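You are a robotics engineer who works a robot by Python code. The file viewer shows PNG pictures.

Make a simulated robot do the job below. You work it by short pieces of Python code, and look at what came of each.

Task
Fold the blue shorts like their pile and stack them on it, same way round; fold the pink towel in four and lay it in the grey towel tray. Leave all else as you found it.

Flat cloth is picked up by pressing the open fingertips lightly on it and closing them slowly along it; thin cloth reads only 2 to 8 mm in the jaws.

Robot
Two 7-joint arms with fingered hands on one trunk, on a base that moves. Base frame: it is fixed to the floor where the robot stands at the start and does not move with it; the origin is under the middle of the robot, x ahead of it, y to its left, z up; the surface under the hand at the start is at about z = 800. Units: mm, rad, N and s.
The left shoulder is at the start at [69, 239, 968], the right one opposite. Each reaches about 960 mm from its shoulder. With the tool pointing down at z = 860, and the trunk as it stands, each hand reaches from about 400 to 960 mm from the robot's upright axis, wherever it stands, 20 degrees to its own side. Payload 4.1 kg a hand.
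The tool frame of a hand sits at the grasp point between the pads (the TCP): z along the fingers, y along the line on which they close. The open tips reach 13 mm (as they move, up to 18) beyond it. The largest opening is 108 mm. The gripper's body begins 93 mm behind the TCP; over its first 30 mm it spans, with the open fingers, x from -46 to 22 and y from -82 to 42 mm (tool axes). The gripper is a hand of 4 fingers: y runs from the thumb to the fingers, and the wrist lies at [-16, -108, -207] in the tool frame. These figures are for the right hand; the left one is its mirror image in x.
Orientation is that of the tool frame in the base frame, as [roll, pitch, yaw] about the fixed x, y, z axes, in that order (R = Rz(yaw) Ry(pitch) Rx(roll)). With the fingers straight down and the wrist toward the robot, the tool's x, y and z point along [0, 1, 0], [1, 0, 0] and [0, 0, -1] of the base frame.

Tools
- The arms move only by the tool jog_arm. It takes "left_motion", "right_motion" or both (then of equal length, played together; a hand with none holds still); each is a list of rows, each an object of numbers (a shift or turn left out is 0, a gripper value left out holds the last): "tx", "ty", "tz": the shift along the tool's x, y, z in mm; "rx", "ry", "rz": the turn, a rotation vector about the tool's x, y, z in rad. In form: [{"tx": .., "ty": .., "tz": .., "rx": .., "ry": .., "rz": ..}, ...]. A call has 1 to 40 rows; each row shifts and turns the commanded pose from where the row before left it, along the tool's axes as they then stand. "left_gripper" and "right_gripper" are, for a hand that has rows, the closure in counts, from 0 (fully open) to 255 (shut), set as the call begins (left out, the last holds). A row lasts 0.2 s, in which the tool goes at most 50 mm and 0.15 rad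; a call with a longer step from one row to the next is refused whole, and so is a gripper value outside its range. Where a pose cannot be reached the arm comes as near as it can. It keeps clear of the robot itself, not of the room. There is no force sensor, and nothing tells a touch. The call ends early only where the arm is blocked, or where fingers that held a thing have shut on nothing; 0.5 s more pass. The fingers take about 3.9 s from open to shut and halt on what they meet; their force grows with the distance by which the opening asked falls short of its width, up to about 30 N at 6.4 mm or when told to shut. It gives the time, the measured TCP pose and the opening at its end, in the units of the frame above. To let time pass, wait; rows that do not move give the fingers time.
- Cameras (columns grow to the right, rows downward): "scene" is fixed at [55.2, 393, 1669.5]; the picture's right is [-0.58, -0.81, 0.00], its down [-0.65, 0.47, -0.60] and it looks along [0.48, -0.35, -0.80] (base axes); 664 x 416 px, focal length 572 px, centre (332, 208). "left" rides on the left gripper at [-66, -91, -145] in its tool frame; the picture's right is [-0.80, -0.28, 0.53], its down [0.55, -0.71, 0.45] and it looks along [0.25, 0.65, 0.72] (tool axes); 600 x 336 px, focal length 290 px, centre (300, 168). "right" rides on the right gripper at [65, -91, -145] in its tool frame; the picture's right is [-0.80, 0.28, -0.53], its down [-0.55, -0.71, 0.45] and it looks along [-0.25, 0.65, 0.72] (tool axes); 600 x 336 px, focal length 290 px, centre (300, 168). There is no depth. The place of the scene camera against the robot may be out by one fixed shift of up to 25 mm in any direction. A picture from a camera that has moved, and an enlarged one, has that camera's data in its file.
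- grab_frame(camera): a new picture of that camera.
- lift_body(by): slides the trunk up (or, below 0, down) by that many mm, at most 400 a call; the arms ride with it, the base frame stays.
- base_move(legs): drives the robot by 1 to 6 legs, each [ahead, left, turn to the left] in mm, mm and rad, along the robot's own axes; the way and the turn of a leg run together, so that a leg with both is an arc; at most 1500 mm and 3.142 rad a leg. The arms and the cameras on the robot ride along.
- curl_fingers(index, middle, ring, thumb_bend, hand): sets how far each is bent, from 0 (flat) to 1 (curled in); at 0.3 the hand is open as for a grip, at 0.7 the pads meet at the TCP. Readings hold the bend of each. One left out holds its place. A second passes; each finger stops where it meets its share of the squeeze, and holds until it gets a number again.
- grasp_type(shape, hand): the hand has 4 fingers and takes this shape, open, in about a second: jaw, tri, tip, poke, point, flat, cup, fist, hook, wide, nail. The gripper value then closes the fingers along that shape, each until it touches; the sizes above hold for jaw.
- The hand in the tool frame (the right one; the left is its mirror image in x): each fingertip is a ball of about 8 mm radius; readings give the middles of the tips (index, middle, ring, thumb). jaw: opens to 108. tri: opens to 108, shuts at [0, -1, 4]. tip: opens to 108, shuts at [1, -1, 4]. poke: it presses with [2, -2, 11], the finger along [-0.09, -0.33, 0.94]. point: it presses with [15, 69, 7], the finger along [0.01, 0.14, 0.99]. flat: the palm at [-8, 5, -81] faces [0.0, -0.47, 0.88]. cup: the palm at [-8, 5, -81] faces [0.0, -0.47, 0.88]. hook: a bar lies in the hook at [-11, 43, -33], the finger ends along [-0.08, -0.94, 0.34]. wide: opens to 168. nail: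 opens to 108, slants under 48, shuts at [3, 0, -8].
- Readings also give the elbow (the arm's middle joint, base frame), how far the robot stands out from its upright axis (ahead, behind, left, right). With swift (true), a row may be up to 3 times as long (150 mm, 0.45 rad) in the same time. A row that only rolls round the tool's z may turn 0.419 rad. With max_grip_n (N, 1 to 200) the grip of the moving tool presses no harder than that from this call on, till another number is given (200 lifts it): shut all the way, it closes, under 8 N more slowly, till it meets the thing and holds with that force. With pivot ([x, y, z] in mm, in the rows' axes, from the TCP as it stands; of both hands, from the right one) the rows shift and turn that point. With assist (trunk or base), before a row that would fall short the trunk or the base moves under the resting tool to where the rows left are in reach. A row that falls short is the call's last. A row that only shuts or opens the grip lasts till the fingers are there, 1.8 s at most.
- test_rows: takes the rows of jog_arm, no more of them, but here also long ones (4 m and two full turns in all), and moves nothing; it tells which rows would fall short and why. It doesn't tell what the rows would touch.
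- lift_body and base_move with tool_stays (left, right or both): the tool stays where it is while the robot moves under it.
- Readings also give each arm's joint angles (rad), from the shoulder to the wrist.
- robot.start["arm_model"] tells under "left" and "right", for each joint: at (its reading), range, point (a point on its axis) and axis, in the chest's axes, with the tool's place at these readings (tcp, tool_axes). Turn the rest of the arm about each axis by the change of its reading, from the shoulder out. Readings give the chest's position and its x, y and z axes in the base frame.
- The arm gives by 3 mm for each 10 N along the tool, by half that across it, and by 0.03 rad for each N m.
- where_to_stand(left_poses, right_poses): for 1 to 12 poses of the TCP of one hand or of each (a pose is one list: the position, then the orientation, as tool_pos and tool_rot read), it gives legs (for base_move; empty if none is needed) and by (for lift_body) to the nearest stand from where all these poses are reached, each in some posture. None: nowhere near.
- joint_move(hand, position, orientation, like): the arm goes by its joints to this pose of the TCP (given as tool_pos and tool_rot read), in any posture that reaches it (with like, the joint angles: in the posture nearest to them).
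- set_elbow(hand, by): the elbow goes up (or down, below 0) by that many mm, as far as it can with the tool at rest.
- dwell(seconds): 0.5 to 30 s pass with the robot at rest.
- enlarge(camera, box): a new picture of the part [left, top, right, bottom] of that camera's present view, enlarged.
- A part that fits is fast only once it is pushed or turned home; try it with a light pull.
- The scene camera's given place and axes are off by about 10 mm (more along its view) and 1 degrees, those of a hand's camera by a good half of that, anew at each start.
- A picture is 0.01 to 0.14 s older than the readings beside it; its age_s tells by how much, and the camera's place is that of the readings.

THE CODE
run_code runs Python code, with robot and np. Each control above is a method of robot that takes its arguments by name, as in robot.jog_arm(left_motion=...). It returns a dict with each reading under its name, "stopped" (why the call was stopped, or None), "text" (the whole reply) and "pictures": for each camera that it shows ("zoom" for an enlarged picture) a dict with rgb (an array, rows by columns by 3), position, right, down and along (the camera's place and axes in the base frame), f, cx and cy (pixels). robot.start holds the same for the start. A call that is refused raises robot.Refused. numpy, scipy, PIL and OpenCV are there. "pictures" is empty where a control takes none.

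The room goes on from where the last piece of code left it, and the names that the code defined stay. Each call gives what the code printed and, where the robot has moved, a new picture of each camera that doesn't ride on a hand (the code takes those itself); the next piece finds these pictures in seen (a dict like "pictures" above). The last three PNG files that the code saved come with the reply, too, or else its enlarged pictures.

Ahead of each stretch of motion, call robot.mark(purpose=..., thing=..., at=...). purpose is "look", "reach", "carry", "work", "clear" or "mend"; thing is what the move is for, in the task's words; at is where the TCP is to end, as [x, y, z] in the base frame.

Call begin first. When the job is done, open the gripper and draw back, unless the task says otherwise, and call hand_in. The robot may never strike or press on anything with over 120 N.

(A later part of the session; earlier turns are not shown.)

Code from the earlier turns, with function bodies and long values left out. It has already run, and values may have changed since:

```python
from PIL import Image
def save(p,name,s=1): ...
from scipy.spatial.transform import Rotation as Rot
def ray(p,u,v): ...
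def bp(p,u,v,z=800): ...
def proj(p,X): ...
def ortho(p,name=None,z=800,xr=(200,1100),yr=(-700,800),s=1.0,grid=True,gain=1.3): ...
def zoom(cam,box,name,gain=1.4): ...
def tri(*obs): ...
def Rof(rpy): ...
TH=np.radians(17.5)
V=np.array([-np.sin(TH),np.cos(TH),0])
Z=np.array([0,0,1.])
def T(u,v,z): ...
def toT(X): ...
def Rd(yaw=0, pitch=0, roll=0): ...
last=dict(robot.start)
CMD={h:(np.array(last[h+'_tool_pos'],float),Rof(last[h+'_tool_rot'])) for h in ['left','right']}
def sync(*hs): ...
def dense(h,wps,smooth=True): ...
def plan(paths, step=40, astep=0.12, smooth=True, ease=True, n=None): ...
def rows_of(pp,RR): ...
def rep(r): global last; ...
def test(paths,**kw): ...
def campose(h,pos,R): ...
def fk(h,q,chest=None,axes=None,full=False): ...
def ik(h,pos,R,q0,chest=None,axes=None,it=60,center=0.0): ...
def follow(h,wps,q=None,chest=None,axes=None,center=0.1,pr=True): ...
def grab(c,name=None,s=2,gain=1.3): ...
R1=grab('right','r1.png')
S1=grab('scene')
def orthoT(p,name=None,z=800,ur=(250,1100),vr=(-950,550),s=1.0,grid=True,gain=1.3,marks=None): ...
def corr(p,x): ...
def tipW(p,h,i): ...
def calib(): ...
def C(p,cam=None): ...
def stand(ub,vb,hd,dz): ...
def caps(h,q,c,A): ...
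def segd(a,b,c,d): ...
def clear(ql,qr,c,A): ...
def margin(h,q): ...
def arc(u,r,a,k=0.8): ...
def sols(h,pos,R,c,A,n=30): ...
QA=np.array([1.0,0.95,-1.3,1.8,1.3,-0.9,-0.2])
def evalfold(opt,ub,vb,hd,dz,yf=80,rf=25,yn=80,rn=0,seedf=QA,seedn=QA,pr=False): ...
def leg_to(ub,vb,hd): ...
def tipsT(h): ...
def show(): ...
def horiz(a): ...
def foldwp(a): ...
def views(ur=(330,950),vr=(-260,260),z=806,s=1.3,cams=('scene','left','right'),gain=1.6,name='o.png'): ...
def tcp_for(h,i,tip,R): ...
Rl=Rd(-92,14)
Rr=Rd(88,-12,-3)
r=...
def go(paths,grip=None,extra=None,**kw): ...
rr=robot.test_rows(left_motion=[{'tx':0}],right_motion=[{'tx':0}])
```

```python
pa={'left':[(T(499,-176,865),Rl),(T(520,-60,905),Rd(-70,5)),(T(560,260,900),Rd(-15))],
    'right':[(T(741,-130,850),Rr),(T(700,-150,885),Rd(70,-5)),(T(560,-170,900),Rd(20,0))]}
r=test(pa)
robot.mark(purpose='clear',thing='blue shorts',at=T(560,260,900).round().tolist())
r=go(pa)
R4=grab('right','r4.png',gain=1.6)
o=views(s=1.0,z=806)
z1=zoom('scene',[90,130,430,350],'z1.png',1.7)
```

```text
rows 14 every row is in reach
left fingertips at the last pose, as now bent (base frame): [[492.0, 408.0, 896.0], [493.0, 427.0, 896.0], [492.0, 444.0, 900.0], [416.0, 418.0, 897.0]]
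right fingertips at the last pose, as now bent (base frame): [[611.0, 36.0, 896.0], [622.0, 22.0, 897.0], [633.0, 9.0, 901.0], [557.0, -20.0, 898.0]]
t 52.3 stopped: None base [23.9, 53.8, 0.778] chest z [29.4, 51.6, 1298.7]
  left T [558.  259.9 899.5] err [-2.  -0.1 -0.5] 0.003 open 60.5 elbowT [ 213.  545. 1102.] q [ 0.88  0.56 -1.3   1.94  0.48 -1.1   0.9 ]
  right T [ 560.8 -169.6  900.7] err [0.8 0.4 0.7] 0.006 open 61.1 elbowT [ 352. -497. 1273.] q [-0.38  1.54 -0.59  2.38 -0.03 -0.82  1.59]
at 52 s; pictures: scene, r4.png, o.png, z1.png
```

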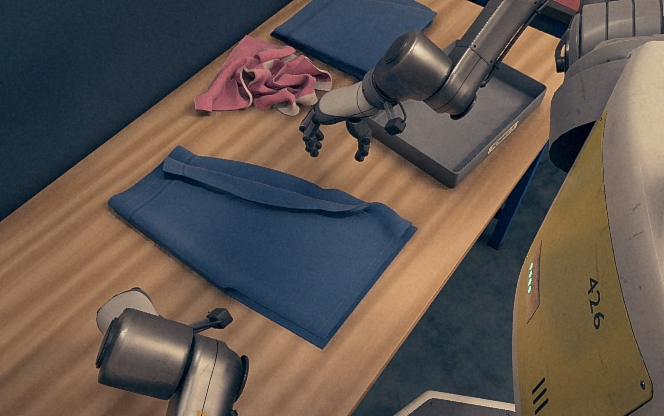

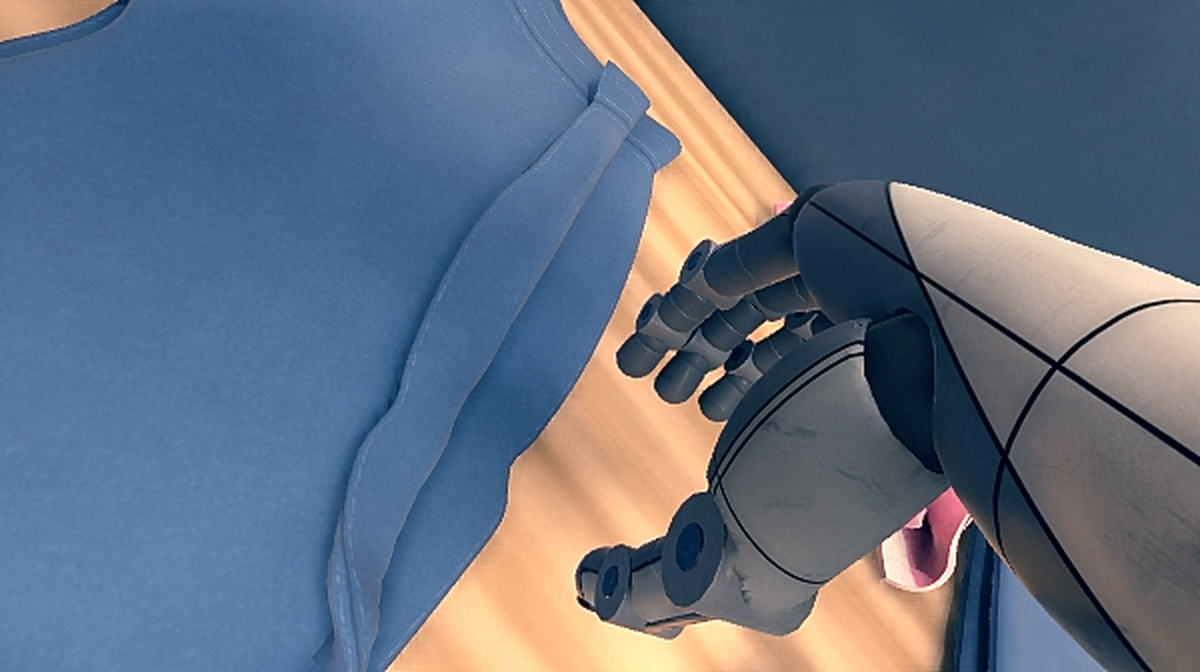

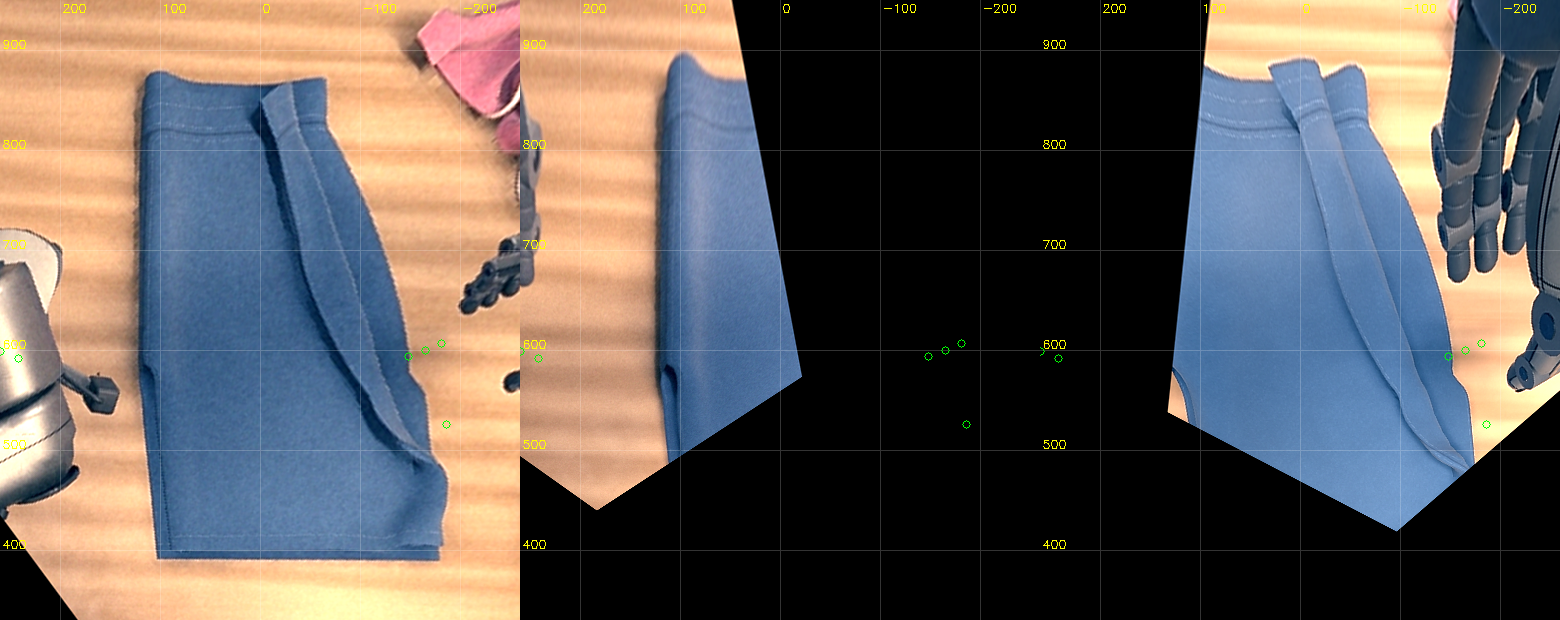

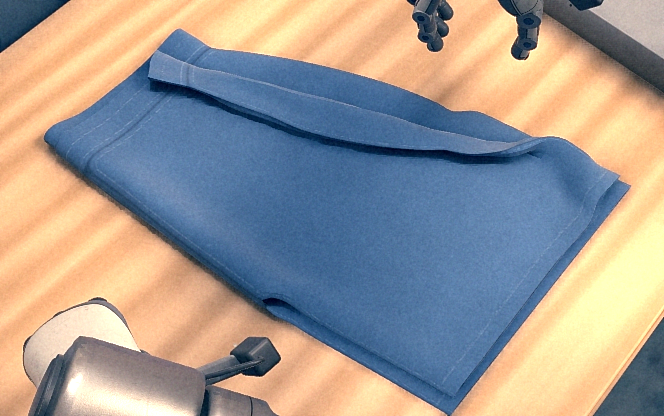

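```python
Rr=Rd(100,-25,-3)
f=lambda u,v,z: tcp_for('right',1,T(u,v,z),Rr)
pa={'right':[(T(650,-70,890),Rd(70,-12,-2)),(f(690,0,845),Rr),(f(692,-6,816),Rr)]}
pb={'right':[(f(702,-40,815.5),Rr),(f(712,-72,823),Rr),(f(726,-115,826),Rr),(f(734,-140,840),Rr)]}
r=test({'right':pa['right']+pb['right']},step=25)
if 'short' not in r['text']:
    robot.mark(purpose='mend',thing='blue shorts',at=pb['right'][-1][0].round().tolist())
    r=go(pa,step=30);show()
    R4=grab('right','r3.png',gain=1.6)
    r=go(pb,step=14);show()
    R4=grab('right','r4.png',gain=1.6)
    z1=zoom('scene',[90,130,430,350],'z1.png',1.7)
```

```text
rows 21 every row is in reach
right fingertips at the last pose, as now bent (base frame): [[726.0, 79.0, 840.0], [742.0, 88.0, 840.0], [756.0, 98.0, 844.0], [769.0, 23.0, 874.0]]
t 55.8 stopped: None base [23.9, 53.8, 0.778] chest z [30.0, 52.9, 1297.4]
  left T [557.8 259.9 899.8] err [-2.2 -0.1 -0.2] 0.003 open 60.5 elbowT [ 213.  545. 1101.] q [ 0.88  0.56 -1.29  1.95  0.48 -1.11  0.9 ]
  right T [687.4 -39.5 835.4] err [-0.3  0.6 -0.1] 0.006 open 61.1 elbowT [ 545. -324. 1218.] q [ 0.81  1.18 -1.3   1.88  1.25 -0.95 -0.41]
   left [[-8.7, 37.3, 3.9], [10.6, 38.6, 4.1], [26.3, 38.4, 0.0], [4.2, -37.7, 2.7]] [0.48, 0.47, 0.47, 0.48] tipz [np.float64(896.0), np.float64(895.7), np.float64(899.8), np.float64(897.0)]
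   right [[8.6, 37.9, 3.5], [-9.9, 38.1, 4.3], [-27.0, 39.1, -0.3], [-4.0, -39.0, 2.9]] [0.48, 0.47, 0.47, 0.47] tipz [np.float64(815.8), np.float64(815.8), np.float64(820.2), np.float64(849.5)]
t 58.6 stopped: None base [23.9, 53.8, 0.778] chest z [30.1, 52.5, 1297.4]
  left T [557.7 260.1 899.6] err [-2.3  0.1 -0.4] 0.003 open 60.5 elbowT [ 212.  546. 1101.] q [ 0.88  0.56 -1.29  1.95  0.48 -1.1   0.9 ]
  right T [ 730.  -173.5  859.9] err [0.3 0.7 0.4] 0.006 open 61.1 elbowT [ 512. -383. 1267.] q [ 0.75  1.4  -1.23  1.78  1.52 -0.89 -0.79]
   left [[-8.7, 37.3, 3.9], [10.6, 38.6, 4.1], [26.3, 38.4, 0.0], [4.2, -37.7, 2.7]] [0.48, 0.47, 0.47, 0.48] tipz [np.float64(895.8), np.float64(895.5), np.float64(899.6), np.float64(896.8)]
   right [[8.6, 37.9, 3.5], [-9.9, 38.1, 4.3], [-27.0, 39.1, -0.3], [-4.0, -39.0, 2.9]] [0.48, 0.47, 0.47, 0.47] tipz [np.float64(840.3), np.float64(840.3), np.float64(844.8), np.float64(873.9)]
at 59 s; pictures: scene, r3.png, r4.png, z1.png
```

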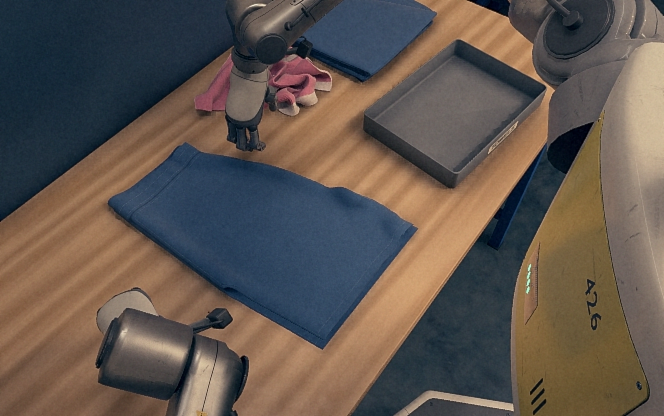

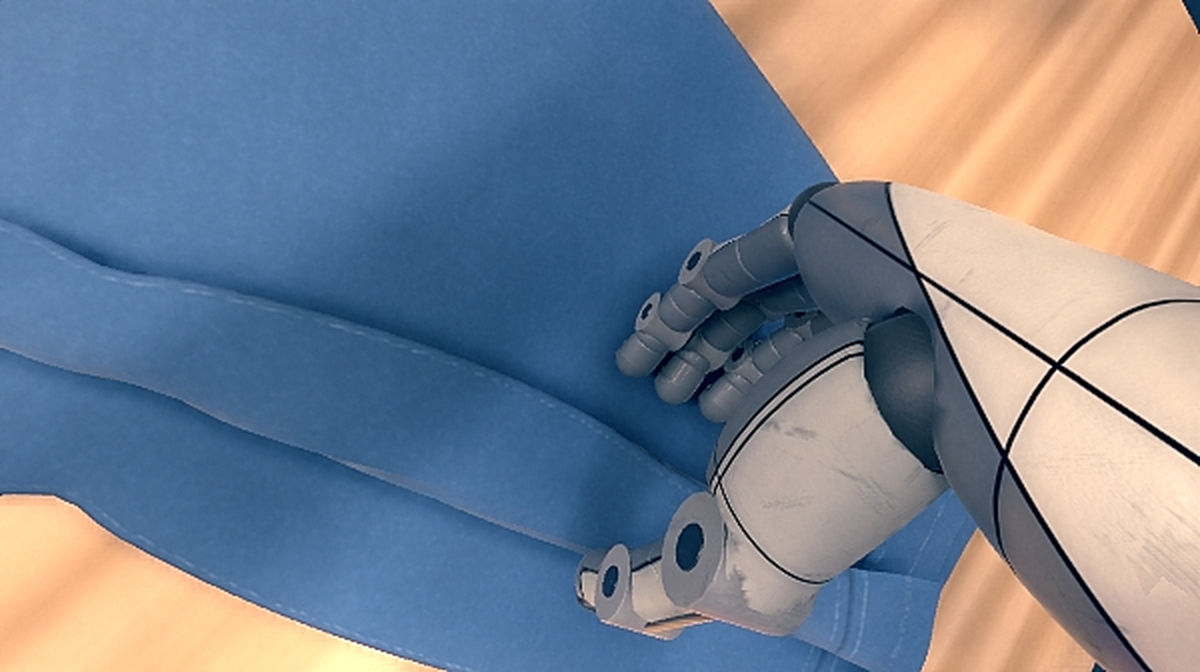

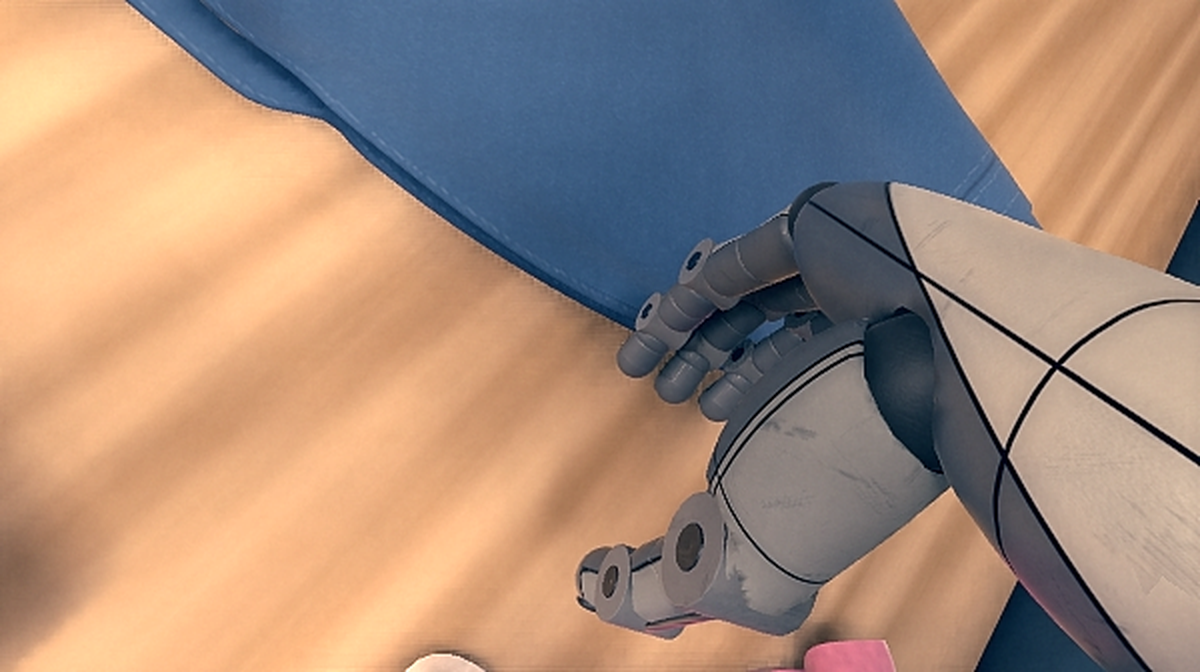

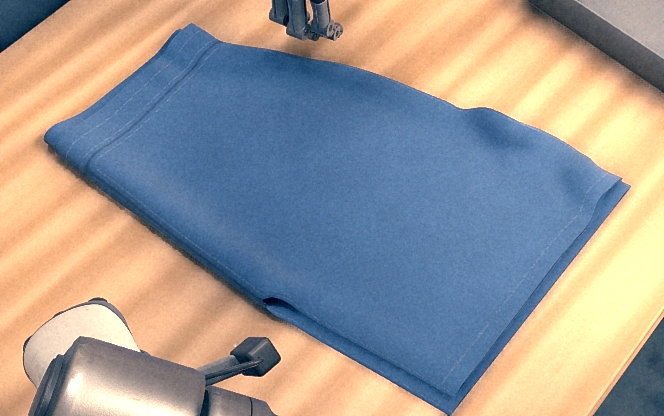

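```python
o=views(s=1.4,z=805,cams=('scene','right'),ur=(350,930),vr=(-260,200))
a=orthoT(C(R1),None,z=826,ur=(620,1000),vr=(-800,-400),s=2,gain=1.6)
b=orthoT(C(S1),None,z=826,ur=(620,1000),vr=(-800,-400),s=2,gain=1.6)
Image.fromarray(np.hstack([a,b])).save('o2.png')
```

```text
at 59 s; pictures: o.png, o2.png
```

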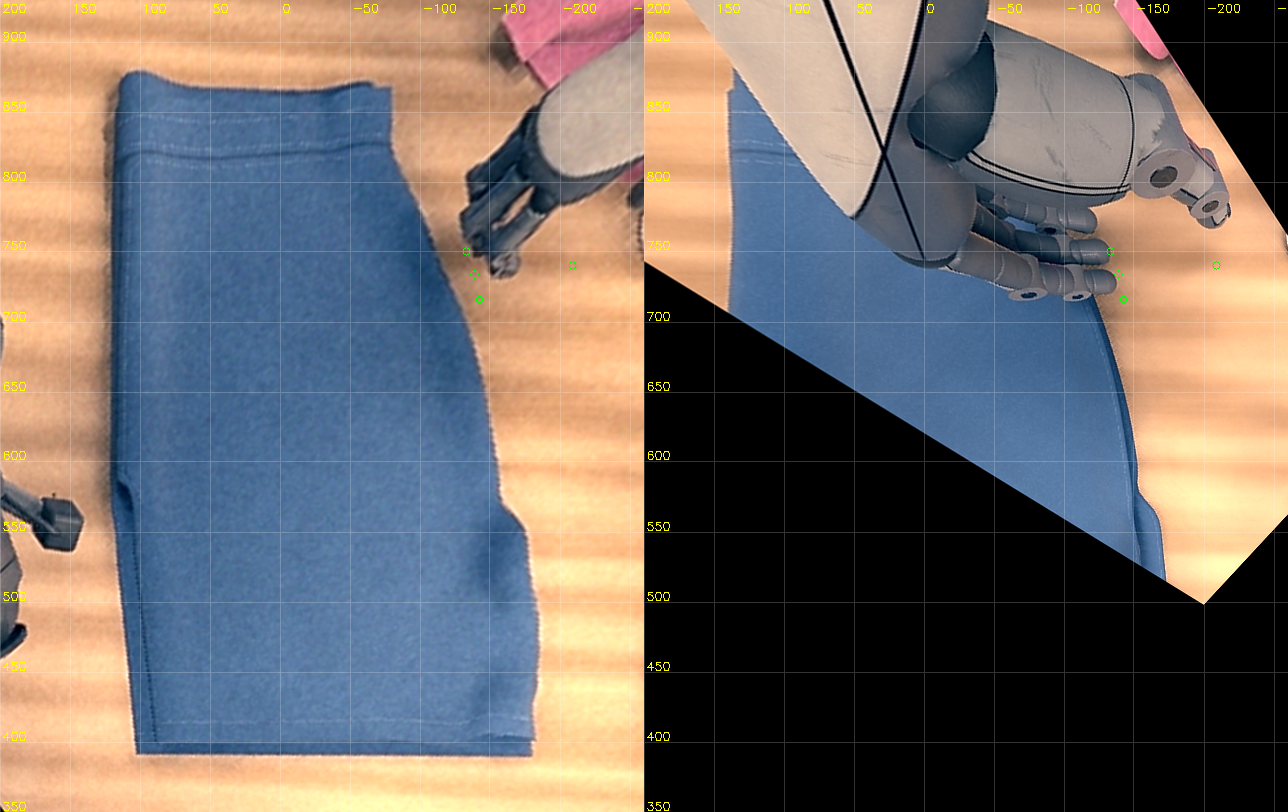

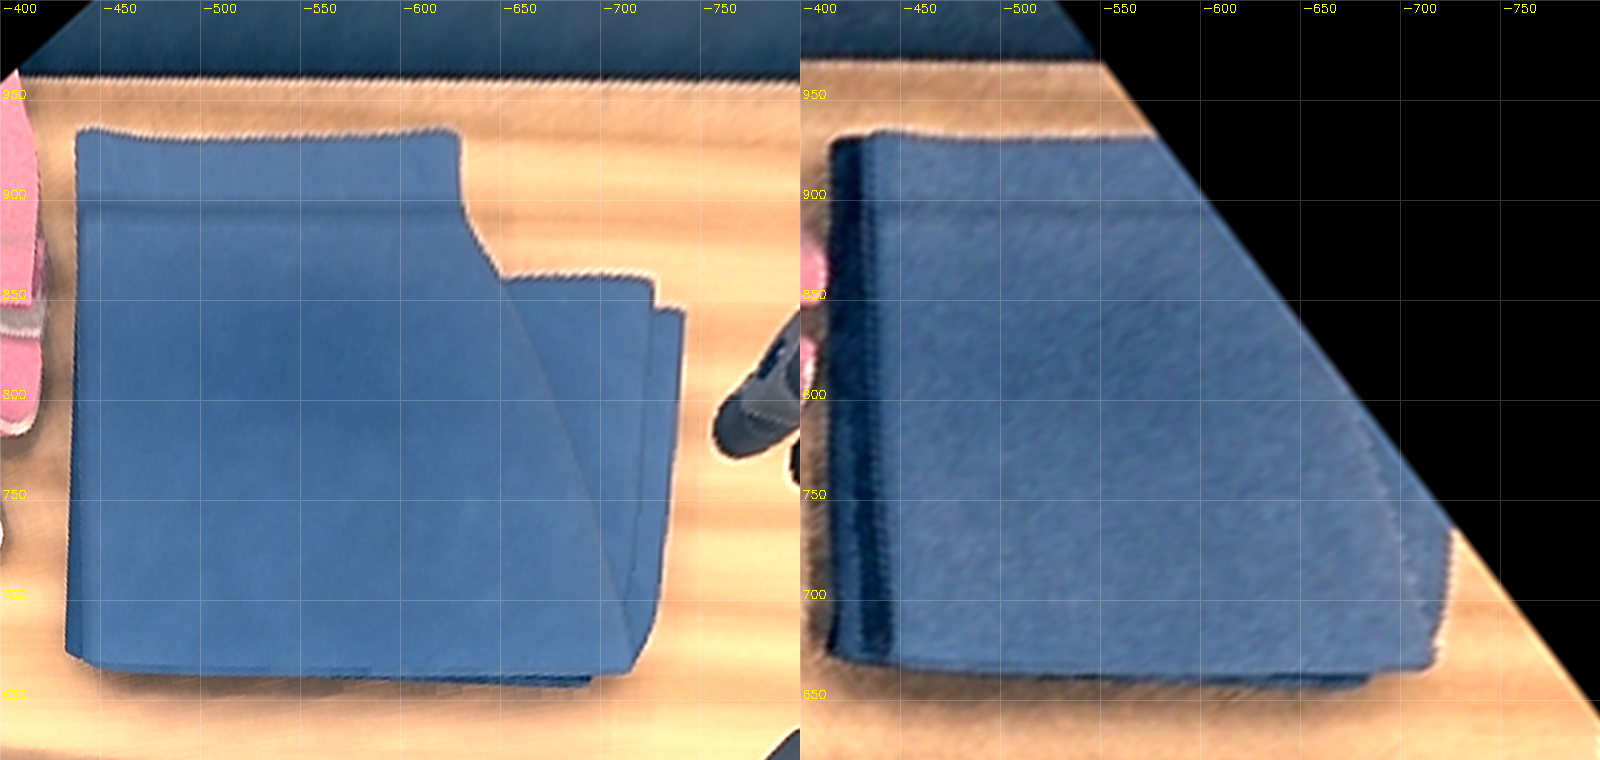

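```python
def evalseq(seq,ub,vb,hd,dz,pr=False,seed=QA):
    c,A=stand(ub,vb,hd,dz);q={h:np.array([0.9,0.7,-1.3,1.9,0.5,-1.1,0.9]) for h in ('left','right')}
    E=[];CL=[];M=[];X=[]
    for w in seq:
        for h in w:
            q[h],e,ae=ik(h,w[h][0],w[h][1],q[h],c,A,center=0.1);E.append(e+300*ae);M.append(margin(h,q[h]));X.append(q[h][3])
        CL.append(clear(q['left'],q['right'],c,A))
        if pr: print(round(CL[-1]),[(q[h].round(2).tolist(),toT(fk(h,q[h],c,A,True)[2][3]).round().tolist()) for h in q])
    return round(max(E)),round(min(CL)),round(float(min(M)),2),round(float(min(X)),2)
def pair(u,vc,z,w=215,yl=0,yr=0,pitch=0): return {'left':(T(u,vc+w/2,z),Rd(yl,pitch)),'right':(T(u,vc-w/2,z),Rd(yr,pitch))}
seq=[pair(598,-17,816),pair(598,-17,1000),pair(620,-100,1180,pitch=10),pair(750,-400,1180,pitch=20),pair(925,-575,1110,pitch=25),pair(820,-575,1000,pitch=30),pair(688,-575,850,pitch=35)]
for vb in (-300,-350,-400,-450):
    for hd in (0,10):
        print(vb,hd,evalseq(seq,50,vb,hd,330))
print(evalseq(seq,50,-370,0,330,pr=True))
def P6(w): return w[0].tolist()+Rot.from_matrix(w[1]).as_euler('xyz').tolist()
r=robot.where_to_stand(left_poses=[P6(w['left']) for w in seq],right_poses=[P6(w['right']) for w in seq]);print(r['text'])
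```

```text
-300 0 (0, 41, 0.02, 0.61)
-300 10 (647, 41, 0.02, 0.16)
-350 0 (0, 41, 0.02, 0.88)
-350 10 (1, 41, 0.03, 0.37)
-400 0 (0, 41, 0.02, 0.98)
-400 10 (0, 41, 0.03, 0.69)
-450 0 (59, 41, 0.02, 0.73)
-450 10 (0, 41, 0.03, 0.88)
41 [([0.32, 1.3, -1.05, 1.81, 0.31, -0.56, 1.25], [217.0, 226.0, 1187.0]), ([0.88, -0.2, -1.39, 1.12, 0.16, -1.41, 1.6], [392.0, -464.0, 1052.0])]
41 [([0.54, 1.66, -1.03, 2.16, 0.7, -0.68, 1.16], [204.0, 246.0, 1332.0]), ([1.1, -0.14, -1.18, 1.48, 0.33, -1.79, 1.54], [447.0, -466.0, 1119.0])]
41 [([0.8, 1.72, -0.84, 2.39, 0.89, -0.96, 1.23], [211.0, 238.0, 1379.0]), ([1.42, 0.17, -1.12, 1.89, 0.61, -1.98, 1.66], [519.0, -543.0, 1252.0])]
41 [([1.22, 0.77, -1.11, 2.05, 0.46, -1.55, 1.44], [482.0, 40.0, 1256.0]), ([1.15, 0.91, -1.05, 2.1, 0.48, -1.47, 1.38], [451.0, -829.0, 1254.0])]
41 [([1.4, 0.17, -1.29, 0.96, 0.33, -1.05, 1.42], [517.0, -195.0, 1239.0]), ([1.05, 0.94, -1.06, 1.42, 0.47, -0.75, 1.1], [433.0, -845.0, 1229.0])]
41 [([1.13, 0.23, -1.38, 1.32, -0.05, -1.26, 1.67], [490.0, -141.0, 1145.0]), ([0.65, 0.97, -0.94, 1.68, -0.06, -0.75, 1.4], [343.0, -887.0, 1138.0])]
41 [([0.8, 0.17, -1.55, 1.34, -0.48, -1.38, 1.88], [410.0, -132.0, 1033.0]), ([0.15, 0.81, -0.74, 1.65, -0.77, -0.59, 1.7], [202.0, -868.0, 1025.0])]
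(0, 41, 0.03, 0.96)
legs: [[-150.0, -450.0, 0.0], [0.0, 0.0, -0.262]]
by: -200.0
at 59 s; pictures: scene
```

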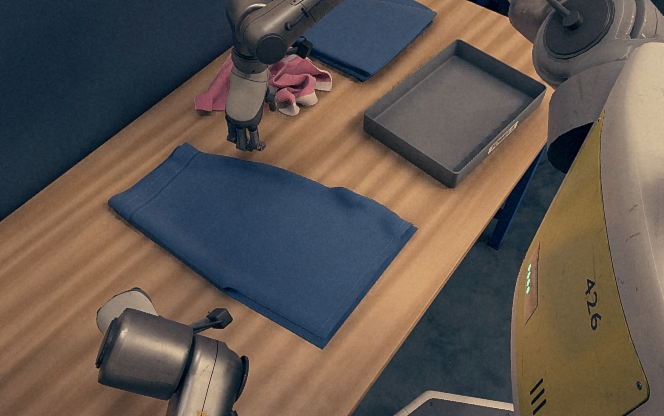

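```python
Rl=Rd(-6);Rr=Rd(6)
pa={'left':[(T(585,150,885),Rd(-10)),(T(598,76,865),Rl)],'right':[(T(660,-150,880),Rd(50,-10)),(T(598,-122,865),Rr)]}
r=test(pa)
if 'short' not in r['text']:
    robot.mark(purpose='reach',thing='blue shorts',at=T(598,-122,816).round().tolist())
    r=go(pa,grip={'left':88,'right':88})
    print(leg_to(50,-310,0))
    r=robot.base_move(legs=[leg_to(50,-310,0)],tool_stays='both');rep(r);print(r['text'][:200]);sync()
    print(toT(np.r_[last['robot x, y, heading'][:2],0]),np.degrees(last['robot x, y, heading'][2]-TH))
    o=views(s=1.0,z=805)
```

```text
rows 16 every row is in reach
left fingertips at the last pose, as now bent (base frame): [[585.0, 251.0, 861.0], [583.0, 269.0, 861.0], [579.0, 286.0, 865.0], [508.0, 248.0, 862.0]]
right fingertips at the last pose, as now bent (base frame): [[638.0, 86.0, 861.0], [646.0, 70.0, 861.0], [653.0, 55.0, 865.0], [573.0, 45.0, 862.0]]
t 62.3 stopped: None base [23.9, 53.8, 0.778] chest z [29.8, 51.0, 1297.8]
  left T [596.7  76.1 865. ] err [-1.3  0.1  0. ] 0.002 open 68.2 elbowT [ 288.  379. 1056.] q [ 0.89  0.06 -1.38  1.59  0.28 -1.28  1.16]
  right T [ 598.1 -121.5  866.2] err [0.1 0.5 1.2] 0.003 open 69.4 elbowT [ 392. -457. 1175.] q [-0.01  1.31 -0.84  2.31  0.05 -1.17  1.65]
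[-72.85132343949851, -350.11399659885996, -0.4725673809009924]
t 69.9 stopped: None base [137.5, -275.6, 0.298] chest z [139.5, -272.3, 1298.7]
  left T [595.4  83.1 864.4] err [-2.6  7.1 -0.6] 0.009 open 68.2 elbowT [ 225.  290. 1196.] q [ 0.36  1.31 -1.01  2.02  0.36 -0.72  1.17]
  right T [ 595.7 -114.9  866.3] err [-2.3  7.1  1.3] 0.007 open 69.4 elbowT [ 400. -469. 1042.] q [ 0.84 -0.02 -1.29  1.47  0.14 -1.53  1.43]
time: 69.9
left_tool_pos: [542.9, 258.3, 864.4]
left_tool_rot: [3.136, 0.003, 1.765]
left_opening: 68.2
left_shape: jaw
left_bend: [0.44, 0.44, 0.44, 0.46]
left_fingertips: [[-8.5, 42.6, 4.1], [10.4, 
[  48.26156238 -304.19143906    0.        ] -0.42585770510146775
at 70 s; pictures: scene, o.png
```

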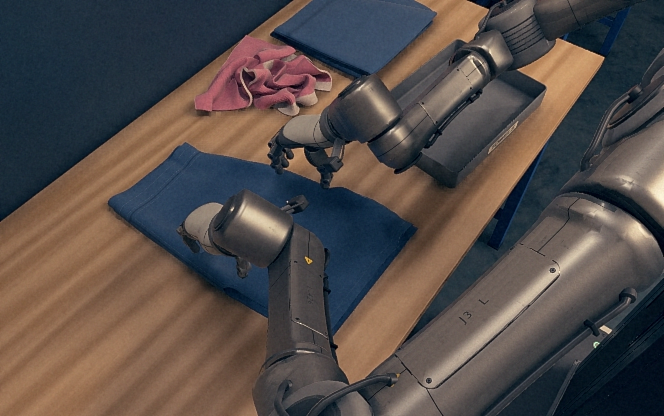

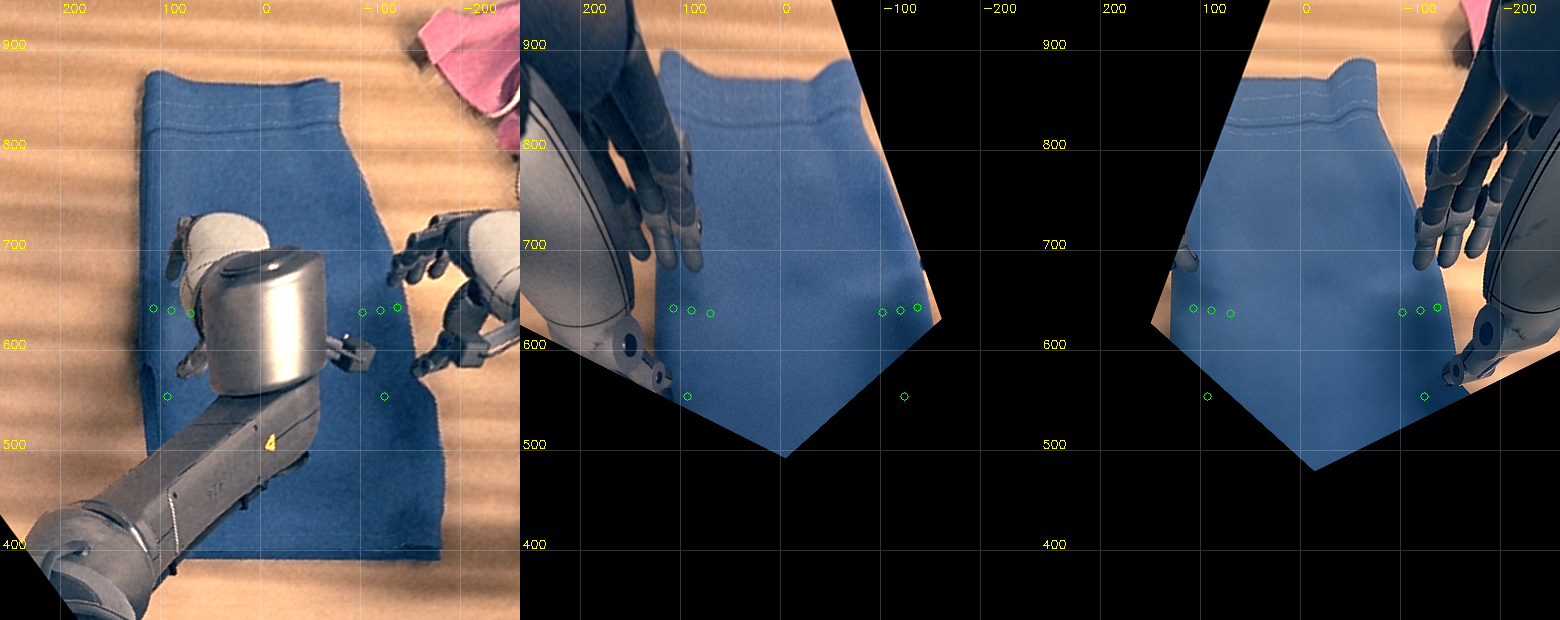

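```python
r=go({'left':[(T(599,73,822),Rl),(T(599,73,812.8),Rl)],'right':[(T(598,-122,822),Rr),(T(598,-122,813.2),Rr)]},step=12);show()
def hold(n,hs=('left','right'),grip=None,extra=None):
    return go({h:[(CMD[h][0],None)] for h in hs},grip=grip,n=n,ease=False,extra=extra)
r=hold(13,grip={'left':255,'right':255});show()
R4=grab('right','r4.png',gain=1.6);L4=grab('left','l4.png',gain=1.4)
o=views(s=1.0,z=805)
```

```text
t 71.6 stopped: None base [137.4, -275.5, 0.298] chest z [138.4, -273.9, 1298.9]
  left T [599.2  72.7 815.8] err [ 0.2 -0.3  3. ] 0.005 open 68.2 elbowT [ 229.  273. 1152.] q [ 0.33  1.19 -1.02  1.91  0.28 -0.71  1.16]
  right T [ 598.1 -122.5  816.2] err [ 0.1 -0.5  3. ] 0.008 open 70.1 elbowT [ 385. -474. 1027.] q [ 0.78 -0.02 -1.34  1.37  0.09 -1.41  1.45]
   left [[-8.5, 42.6, 4.1], [9.8, 41.6, 3.8], [28.1, 43.3, 0.0], [4.2, -44.4, 3.5]] [0.44, 0.45, 0.44, 0.45] tipz [np.float64(811.8), np.float64(812.2), np.float64(816.0), np.float64(812.2)]
   right [[8.1, 42.6, 4.2], [-10.0, 45.0, 3.9], [-26.9, 43.9, 0.2], [-5.3, -43.2, 3.3]] [0.44, 0.43, 0.44, 0.44] tipz [np.float64(812.3), np.float64(812.6), np.float64(816.3), np.float64(812.6)]
t 78.3 stopped: None base [137.5, -275.5, 0.298] chest z [138.5, -274.2, 1298.7]
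  left T [599.8  71.4 817.1] err [ 0.8 -1.6  4.3] 0.003 open 0.0 elbowT [ 230.  273. 1153.] q [ 0.34  1.19 -1.02  1.91  0.29 -0.71  1.16]
  right T [ 598.6 -121.2  817.6] err [0.6 0.8 4.4] 0.007 open 0.0 elbowT [ 386. -472. 1027.] q [ 0.79 -0.03 -1.33  1.37  0.09 -1.41  1.45]
   left [[-8.6, 3.1, 4.8], [13.9, 2.9, 4.2], [27.4, 1.8, 1.3], [-0.4, -15.3, 2.4]] [0.71, 0.71, 0.71, 0.66] tipz [np.float64(812.3), np.float64(812.9), np.float64(815.9), np.float64(814.7)]
   right [[8.8, 3.2, 5.0], [-8.8, 4.5, 6.2], [-26.3, 1.3, 0.6], [0.3, -16.3, 3.3]] [0.69, 0.7, 0.71, 0.66] tipz [np.float64(812.6), np.float64(811.4), np.float64(817.0), np.float64(814.2)]
at 78 s; pictures: scene, r4.png, l4.png, o.png
```

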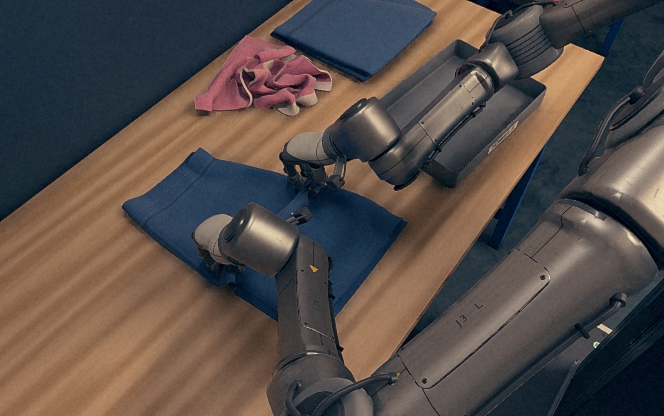

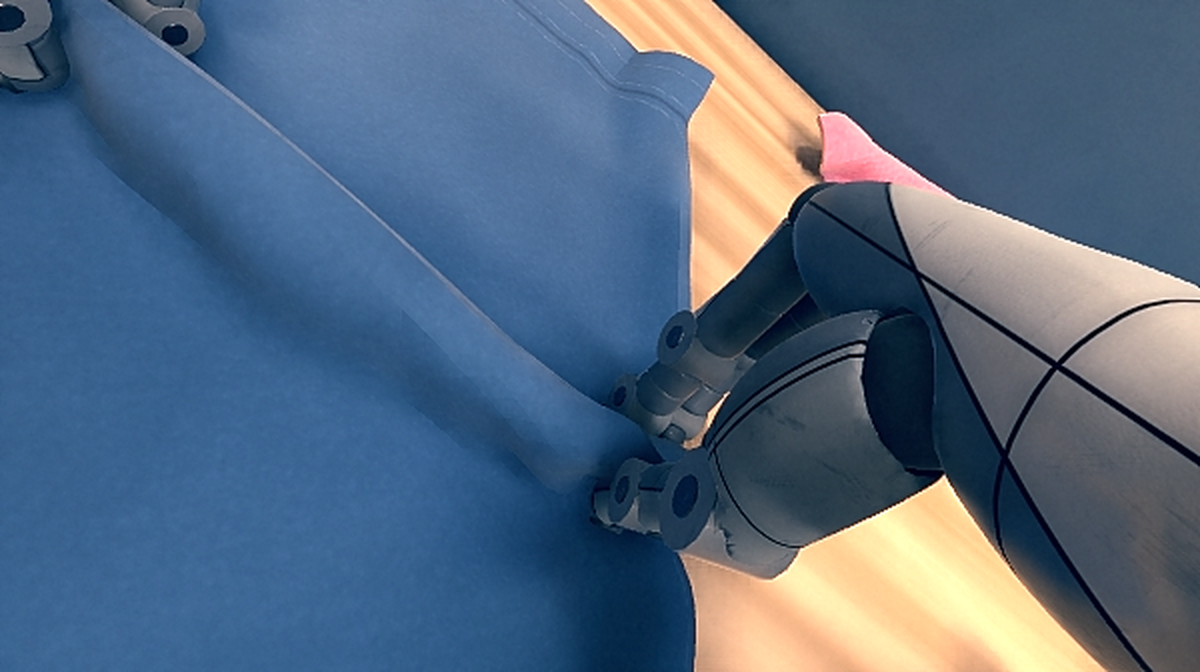

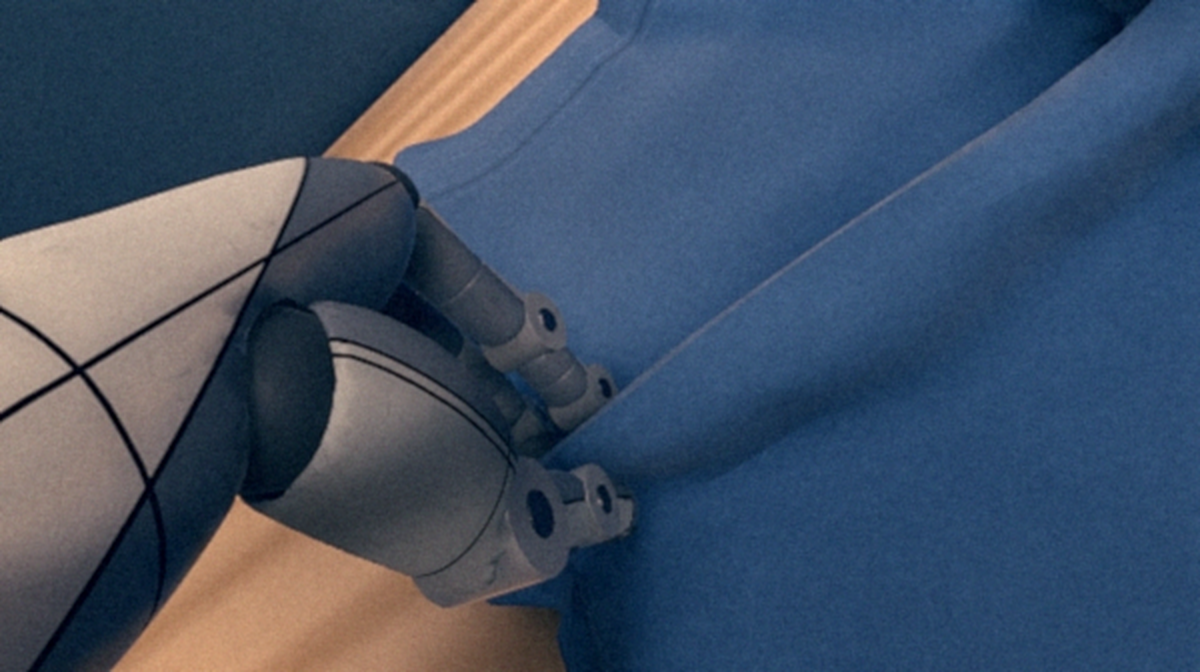

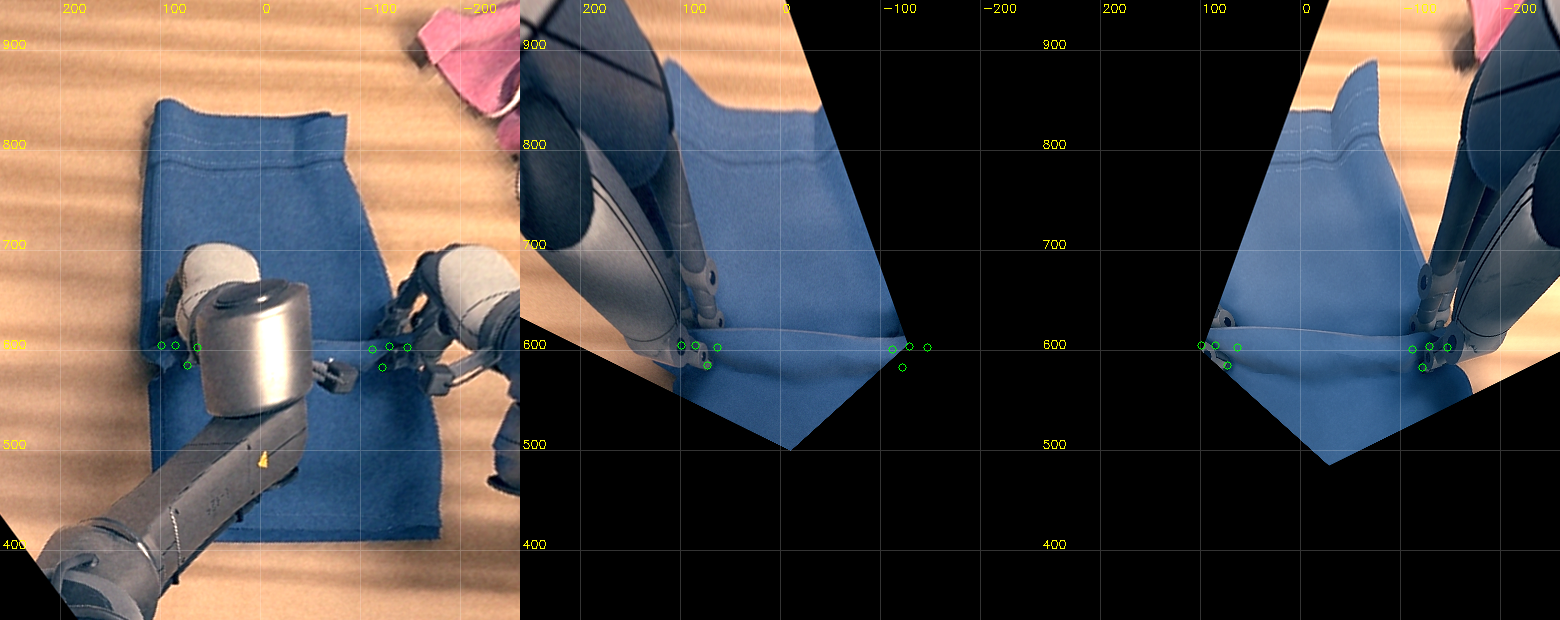

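```python
def pair2(u,vc,z,pitch=0,w=194): return {'left':(T(u,vc+w/2,z),Rd(-6,pitch)),'right':(T(u,vc-w/2,z),Rd(6,pitch))}
def seqp(seq): return {h:[w[h] for w in seq] for h in ('left','right')}
full=[pair2(599,-25,900),pair2(605,-28,1060,4),pair2(640,-110,1170,10),pair2(760,-380,1175,18),pair2(900,-575,1135,22)]
r=test(seqp(full))
robot.mark(purpose='work',thing='blue shorts',at=T(605,-28,1040).round().tolist())
r=go(seqp([pair2(599,-25,900),pair2(603,-27,1020,3)]),step=25);show()
R4=grab('right','r4.png',gain=1.6);L4=grab('left','l4.png',gain=1.4)
z1=zoom('scene',[90,100,430,330],'z1.png',1.7)
```

```text
rows 25 every row is in reach
left fingertips at the last pose, as now bent (base frame): [[1009.0, -196.0, 1132.0], [1005.0, -174.0, 1132.0], [1000.0, -160.0, 1134.0], [991.0, -191.0, 1126.0]]
right fingertips at the last pose, as now bent (base frame): [[1061.0, -363.0, 1131.0], [1070.0, -377.0, 1131.0], [1073.0, -397.0, 1134.0], [1048.0, -378.0, 1125.0]]
t 80.9 stopped: None base [137.5, -275.5, 0.298] chest z [140.2, -272.5, 1299.5]
  left T [ 603.1   69.1 1020.1] err [ 0.1 -0.9  0.1] 0.005 open 0.0 elbowT [ 224.  305. 1297.] q [ 0.54  1.54 -0.92  2.29  0.63 -0.86  1.17]
  right T [ 602.9 -123.9 1019.4] err [-0.1  0.1 -0.6] 0.005 open 0.0 elbowT [ 455. -475. 1110.] q [ 1.05  0.04 -1.17  1.75  0.3  -1.8   1.44]
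   left [[-8.7, 3.1, 4.5], [12.5, 4.6, 5.3], [26.2, 2.1, 1.5], [0.3, -15.2, 4.7]] [0.7, 0.71, 0.71, 0.67] tipz [np.float64(1015.8), np.float64(1015.0), np.float64(1018.7), np.float64(1014.7)]
   right [[8.8, 3.2, 5.0], [-8.3, 5.0, 5.9], [-26.3, 1.3, 0.6], [0.3, -16.3, 3.3]] [0.7, 0.7, 0.71, 0.66] tipz [np.float64(1014.6), np.float64(1013.7), np.float64(1018.8), np.float64(1015.2)]
at 83 s; pictures: scene, r4.png, l4.png, z1.png
```

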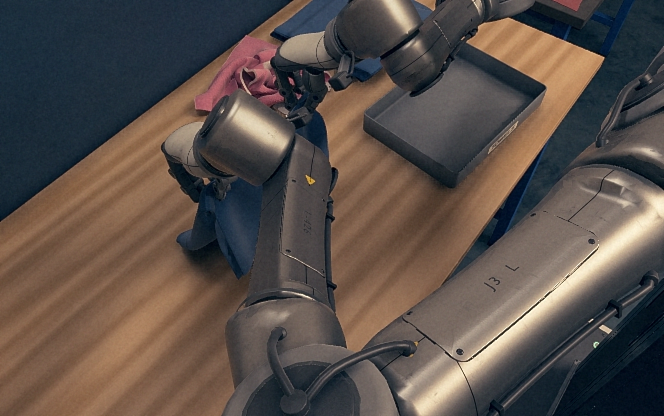

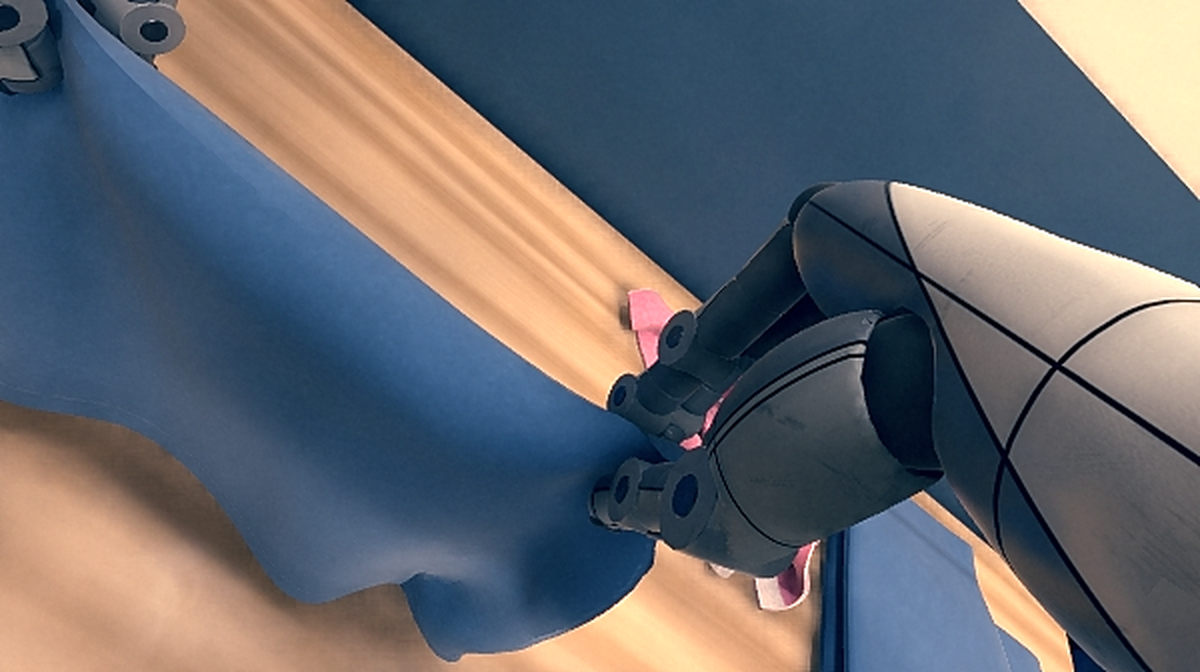

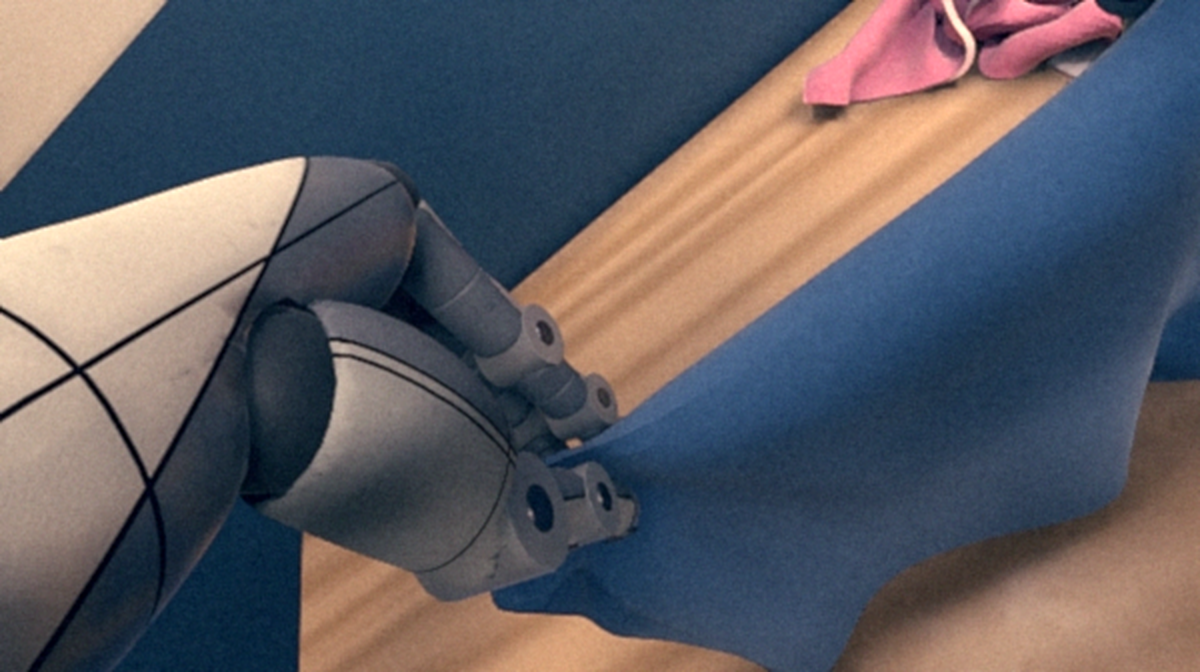

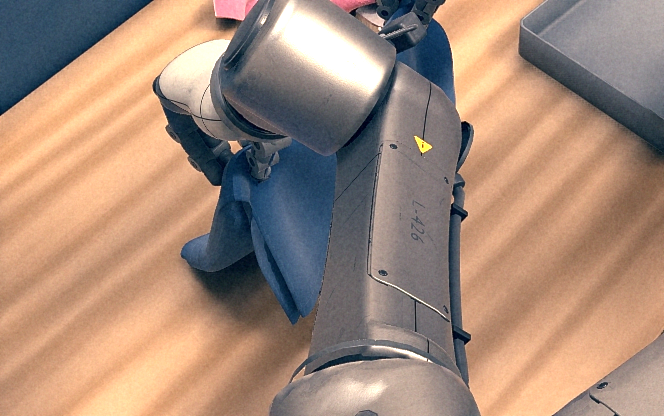

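```python
seq=[pair2(615,-40,1120,6,198),pair2(655,-140,1170,10,198),pair2(770,-400,1170,16,198),pair2(890,-570,1125,18,198),pair2(912,-586,1098,18,198)]
r=test(seqp(seq),step=35)
if 'short' not in r['text']:
    robot.mark(purpose='carry',thing='blue shorts',at=T(690,-586,850).round().tolist())
    r=go(seqp(seq),step=35);show()
    R5=grab('right','r4.png',gain=1.6);L5=grab('left','l4.png',gain=1.4)
    z1=zoom('scene',[230,0,450,138],'z1.png',1.7)
```

```text
rows 23 every row is in reach
left fingertips at the last pose, as now bent (base frame): [[1024.0, -201.0, 1094.0], [1020.0, -180.0, 1094.0], [1014.0, -166.0, 1097.0], [1005.0, -195.0, 1089.0]]
right fingertips at the last pose, as now bent (base frame): [[1076.0, -372.0, 1093.0], [1085.0, -387.0, 1093.0], [1088.0, -406.0, 1096.0], [1063.0, -387.0, 1088.0]]
t 89.1 stopped: None base [137.4, -275.5, 0.298] chest z [143.9, -277.3, 1299.2]
  left T [ 915.  -491.4 1096.7] err [ 3.  -4.4 -1.3] 0.007 open 0.0 elbowT [ 485. -235. 1266.] q [ 1.54 -0.07 -1.37  0.56  0.67 -0.88  1.22]
  right T [ 911.2 -685.9 1098.3] err [-0.8 -0.9  0.3] 0.002 open 0.0 elbowT [ 409. -801. 1242.] q [ 1.04  1.   -0.96  1.35  0.86 -0.71  0.65]
   left [[-8.7, 3.1, 4.5], [8.4, 4.2, 5.9], [26.2, 2.1, 1.5], [0.2, -13.9, 3.7]] [0.69, 0.7, 0.71, 0.68] tipz [np.float64(1093.3), np.float64(1092.4), np.float64(1096.0), np.float64(1089.0)]
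   right [[9.0, 3.4, 4.9], [-8.3, 5.0, 5.9], [-26.3, 1.3, 0.6], [0.6, -14.0, 4.0]] [0.68, 0.69, 0.71, 0.67] tipz [np.float64(1094.7), np.float64(1094.2), np.float64(1098.1), np.float64(1090.2)]
at 91 s; pictures: scene, r4.png, l4.png, z1.png
```

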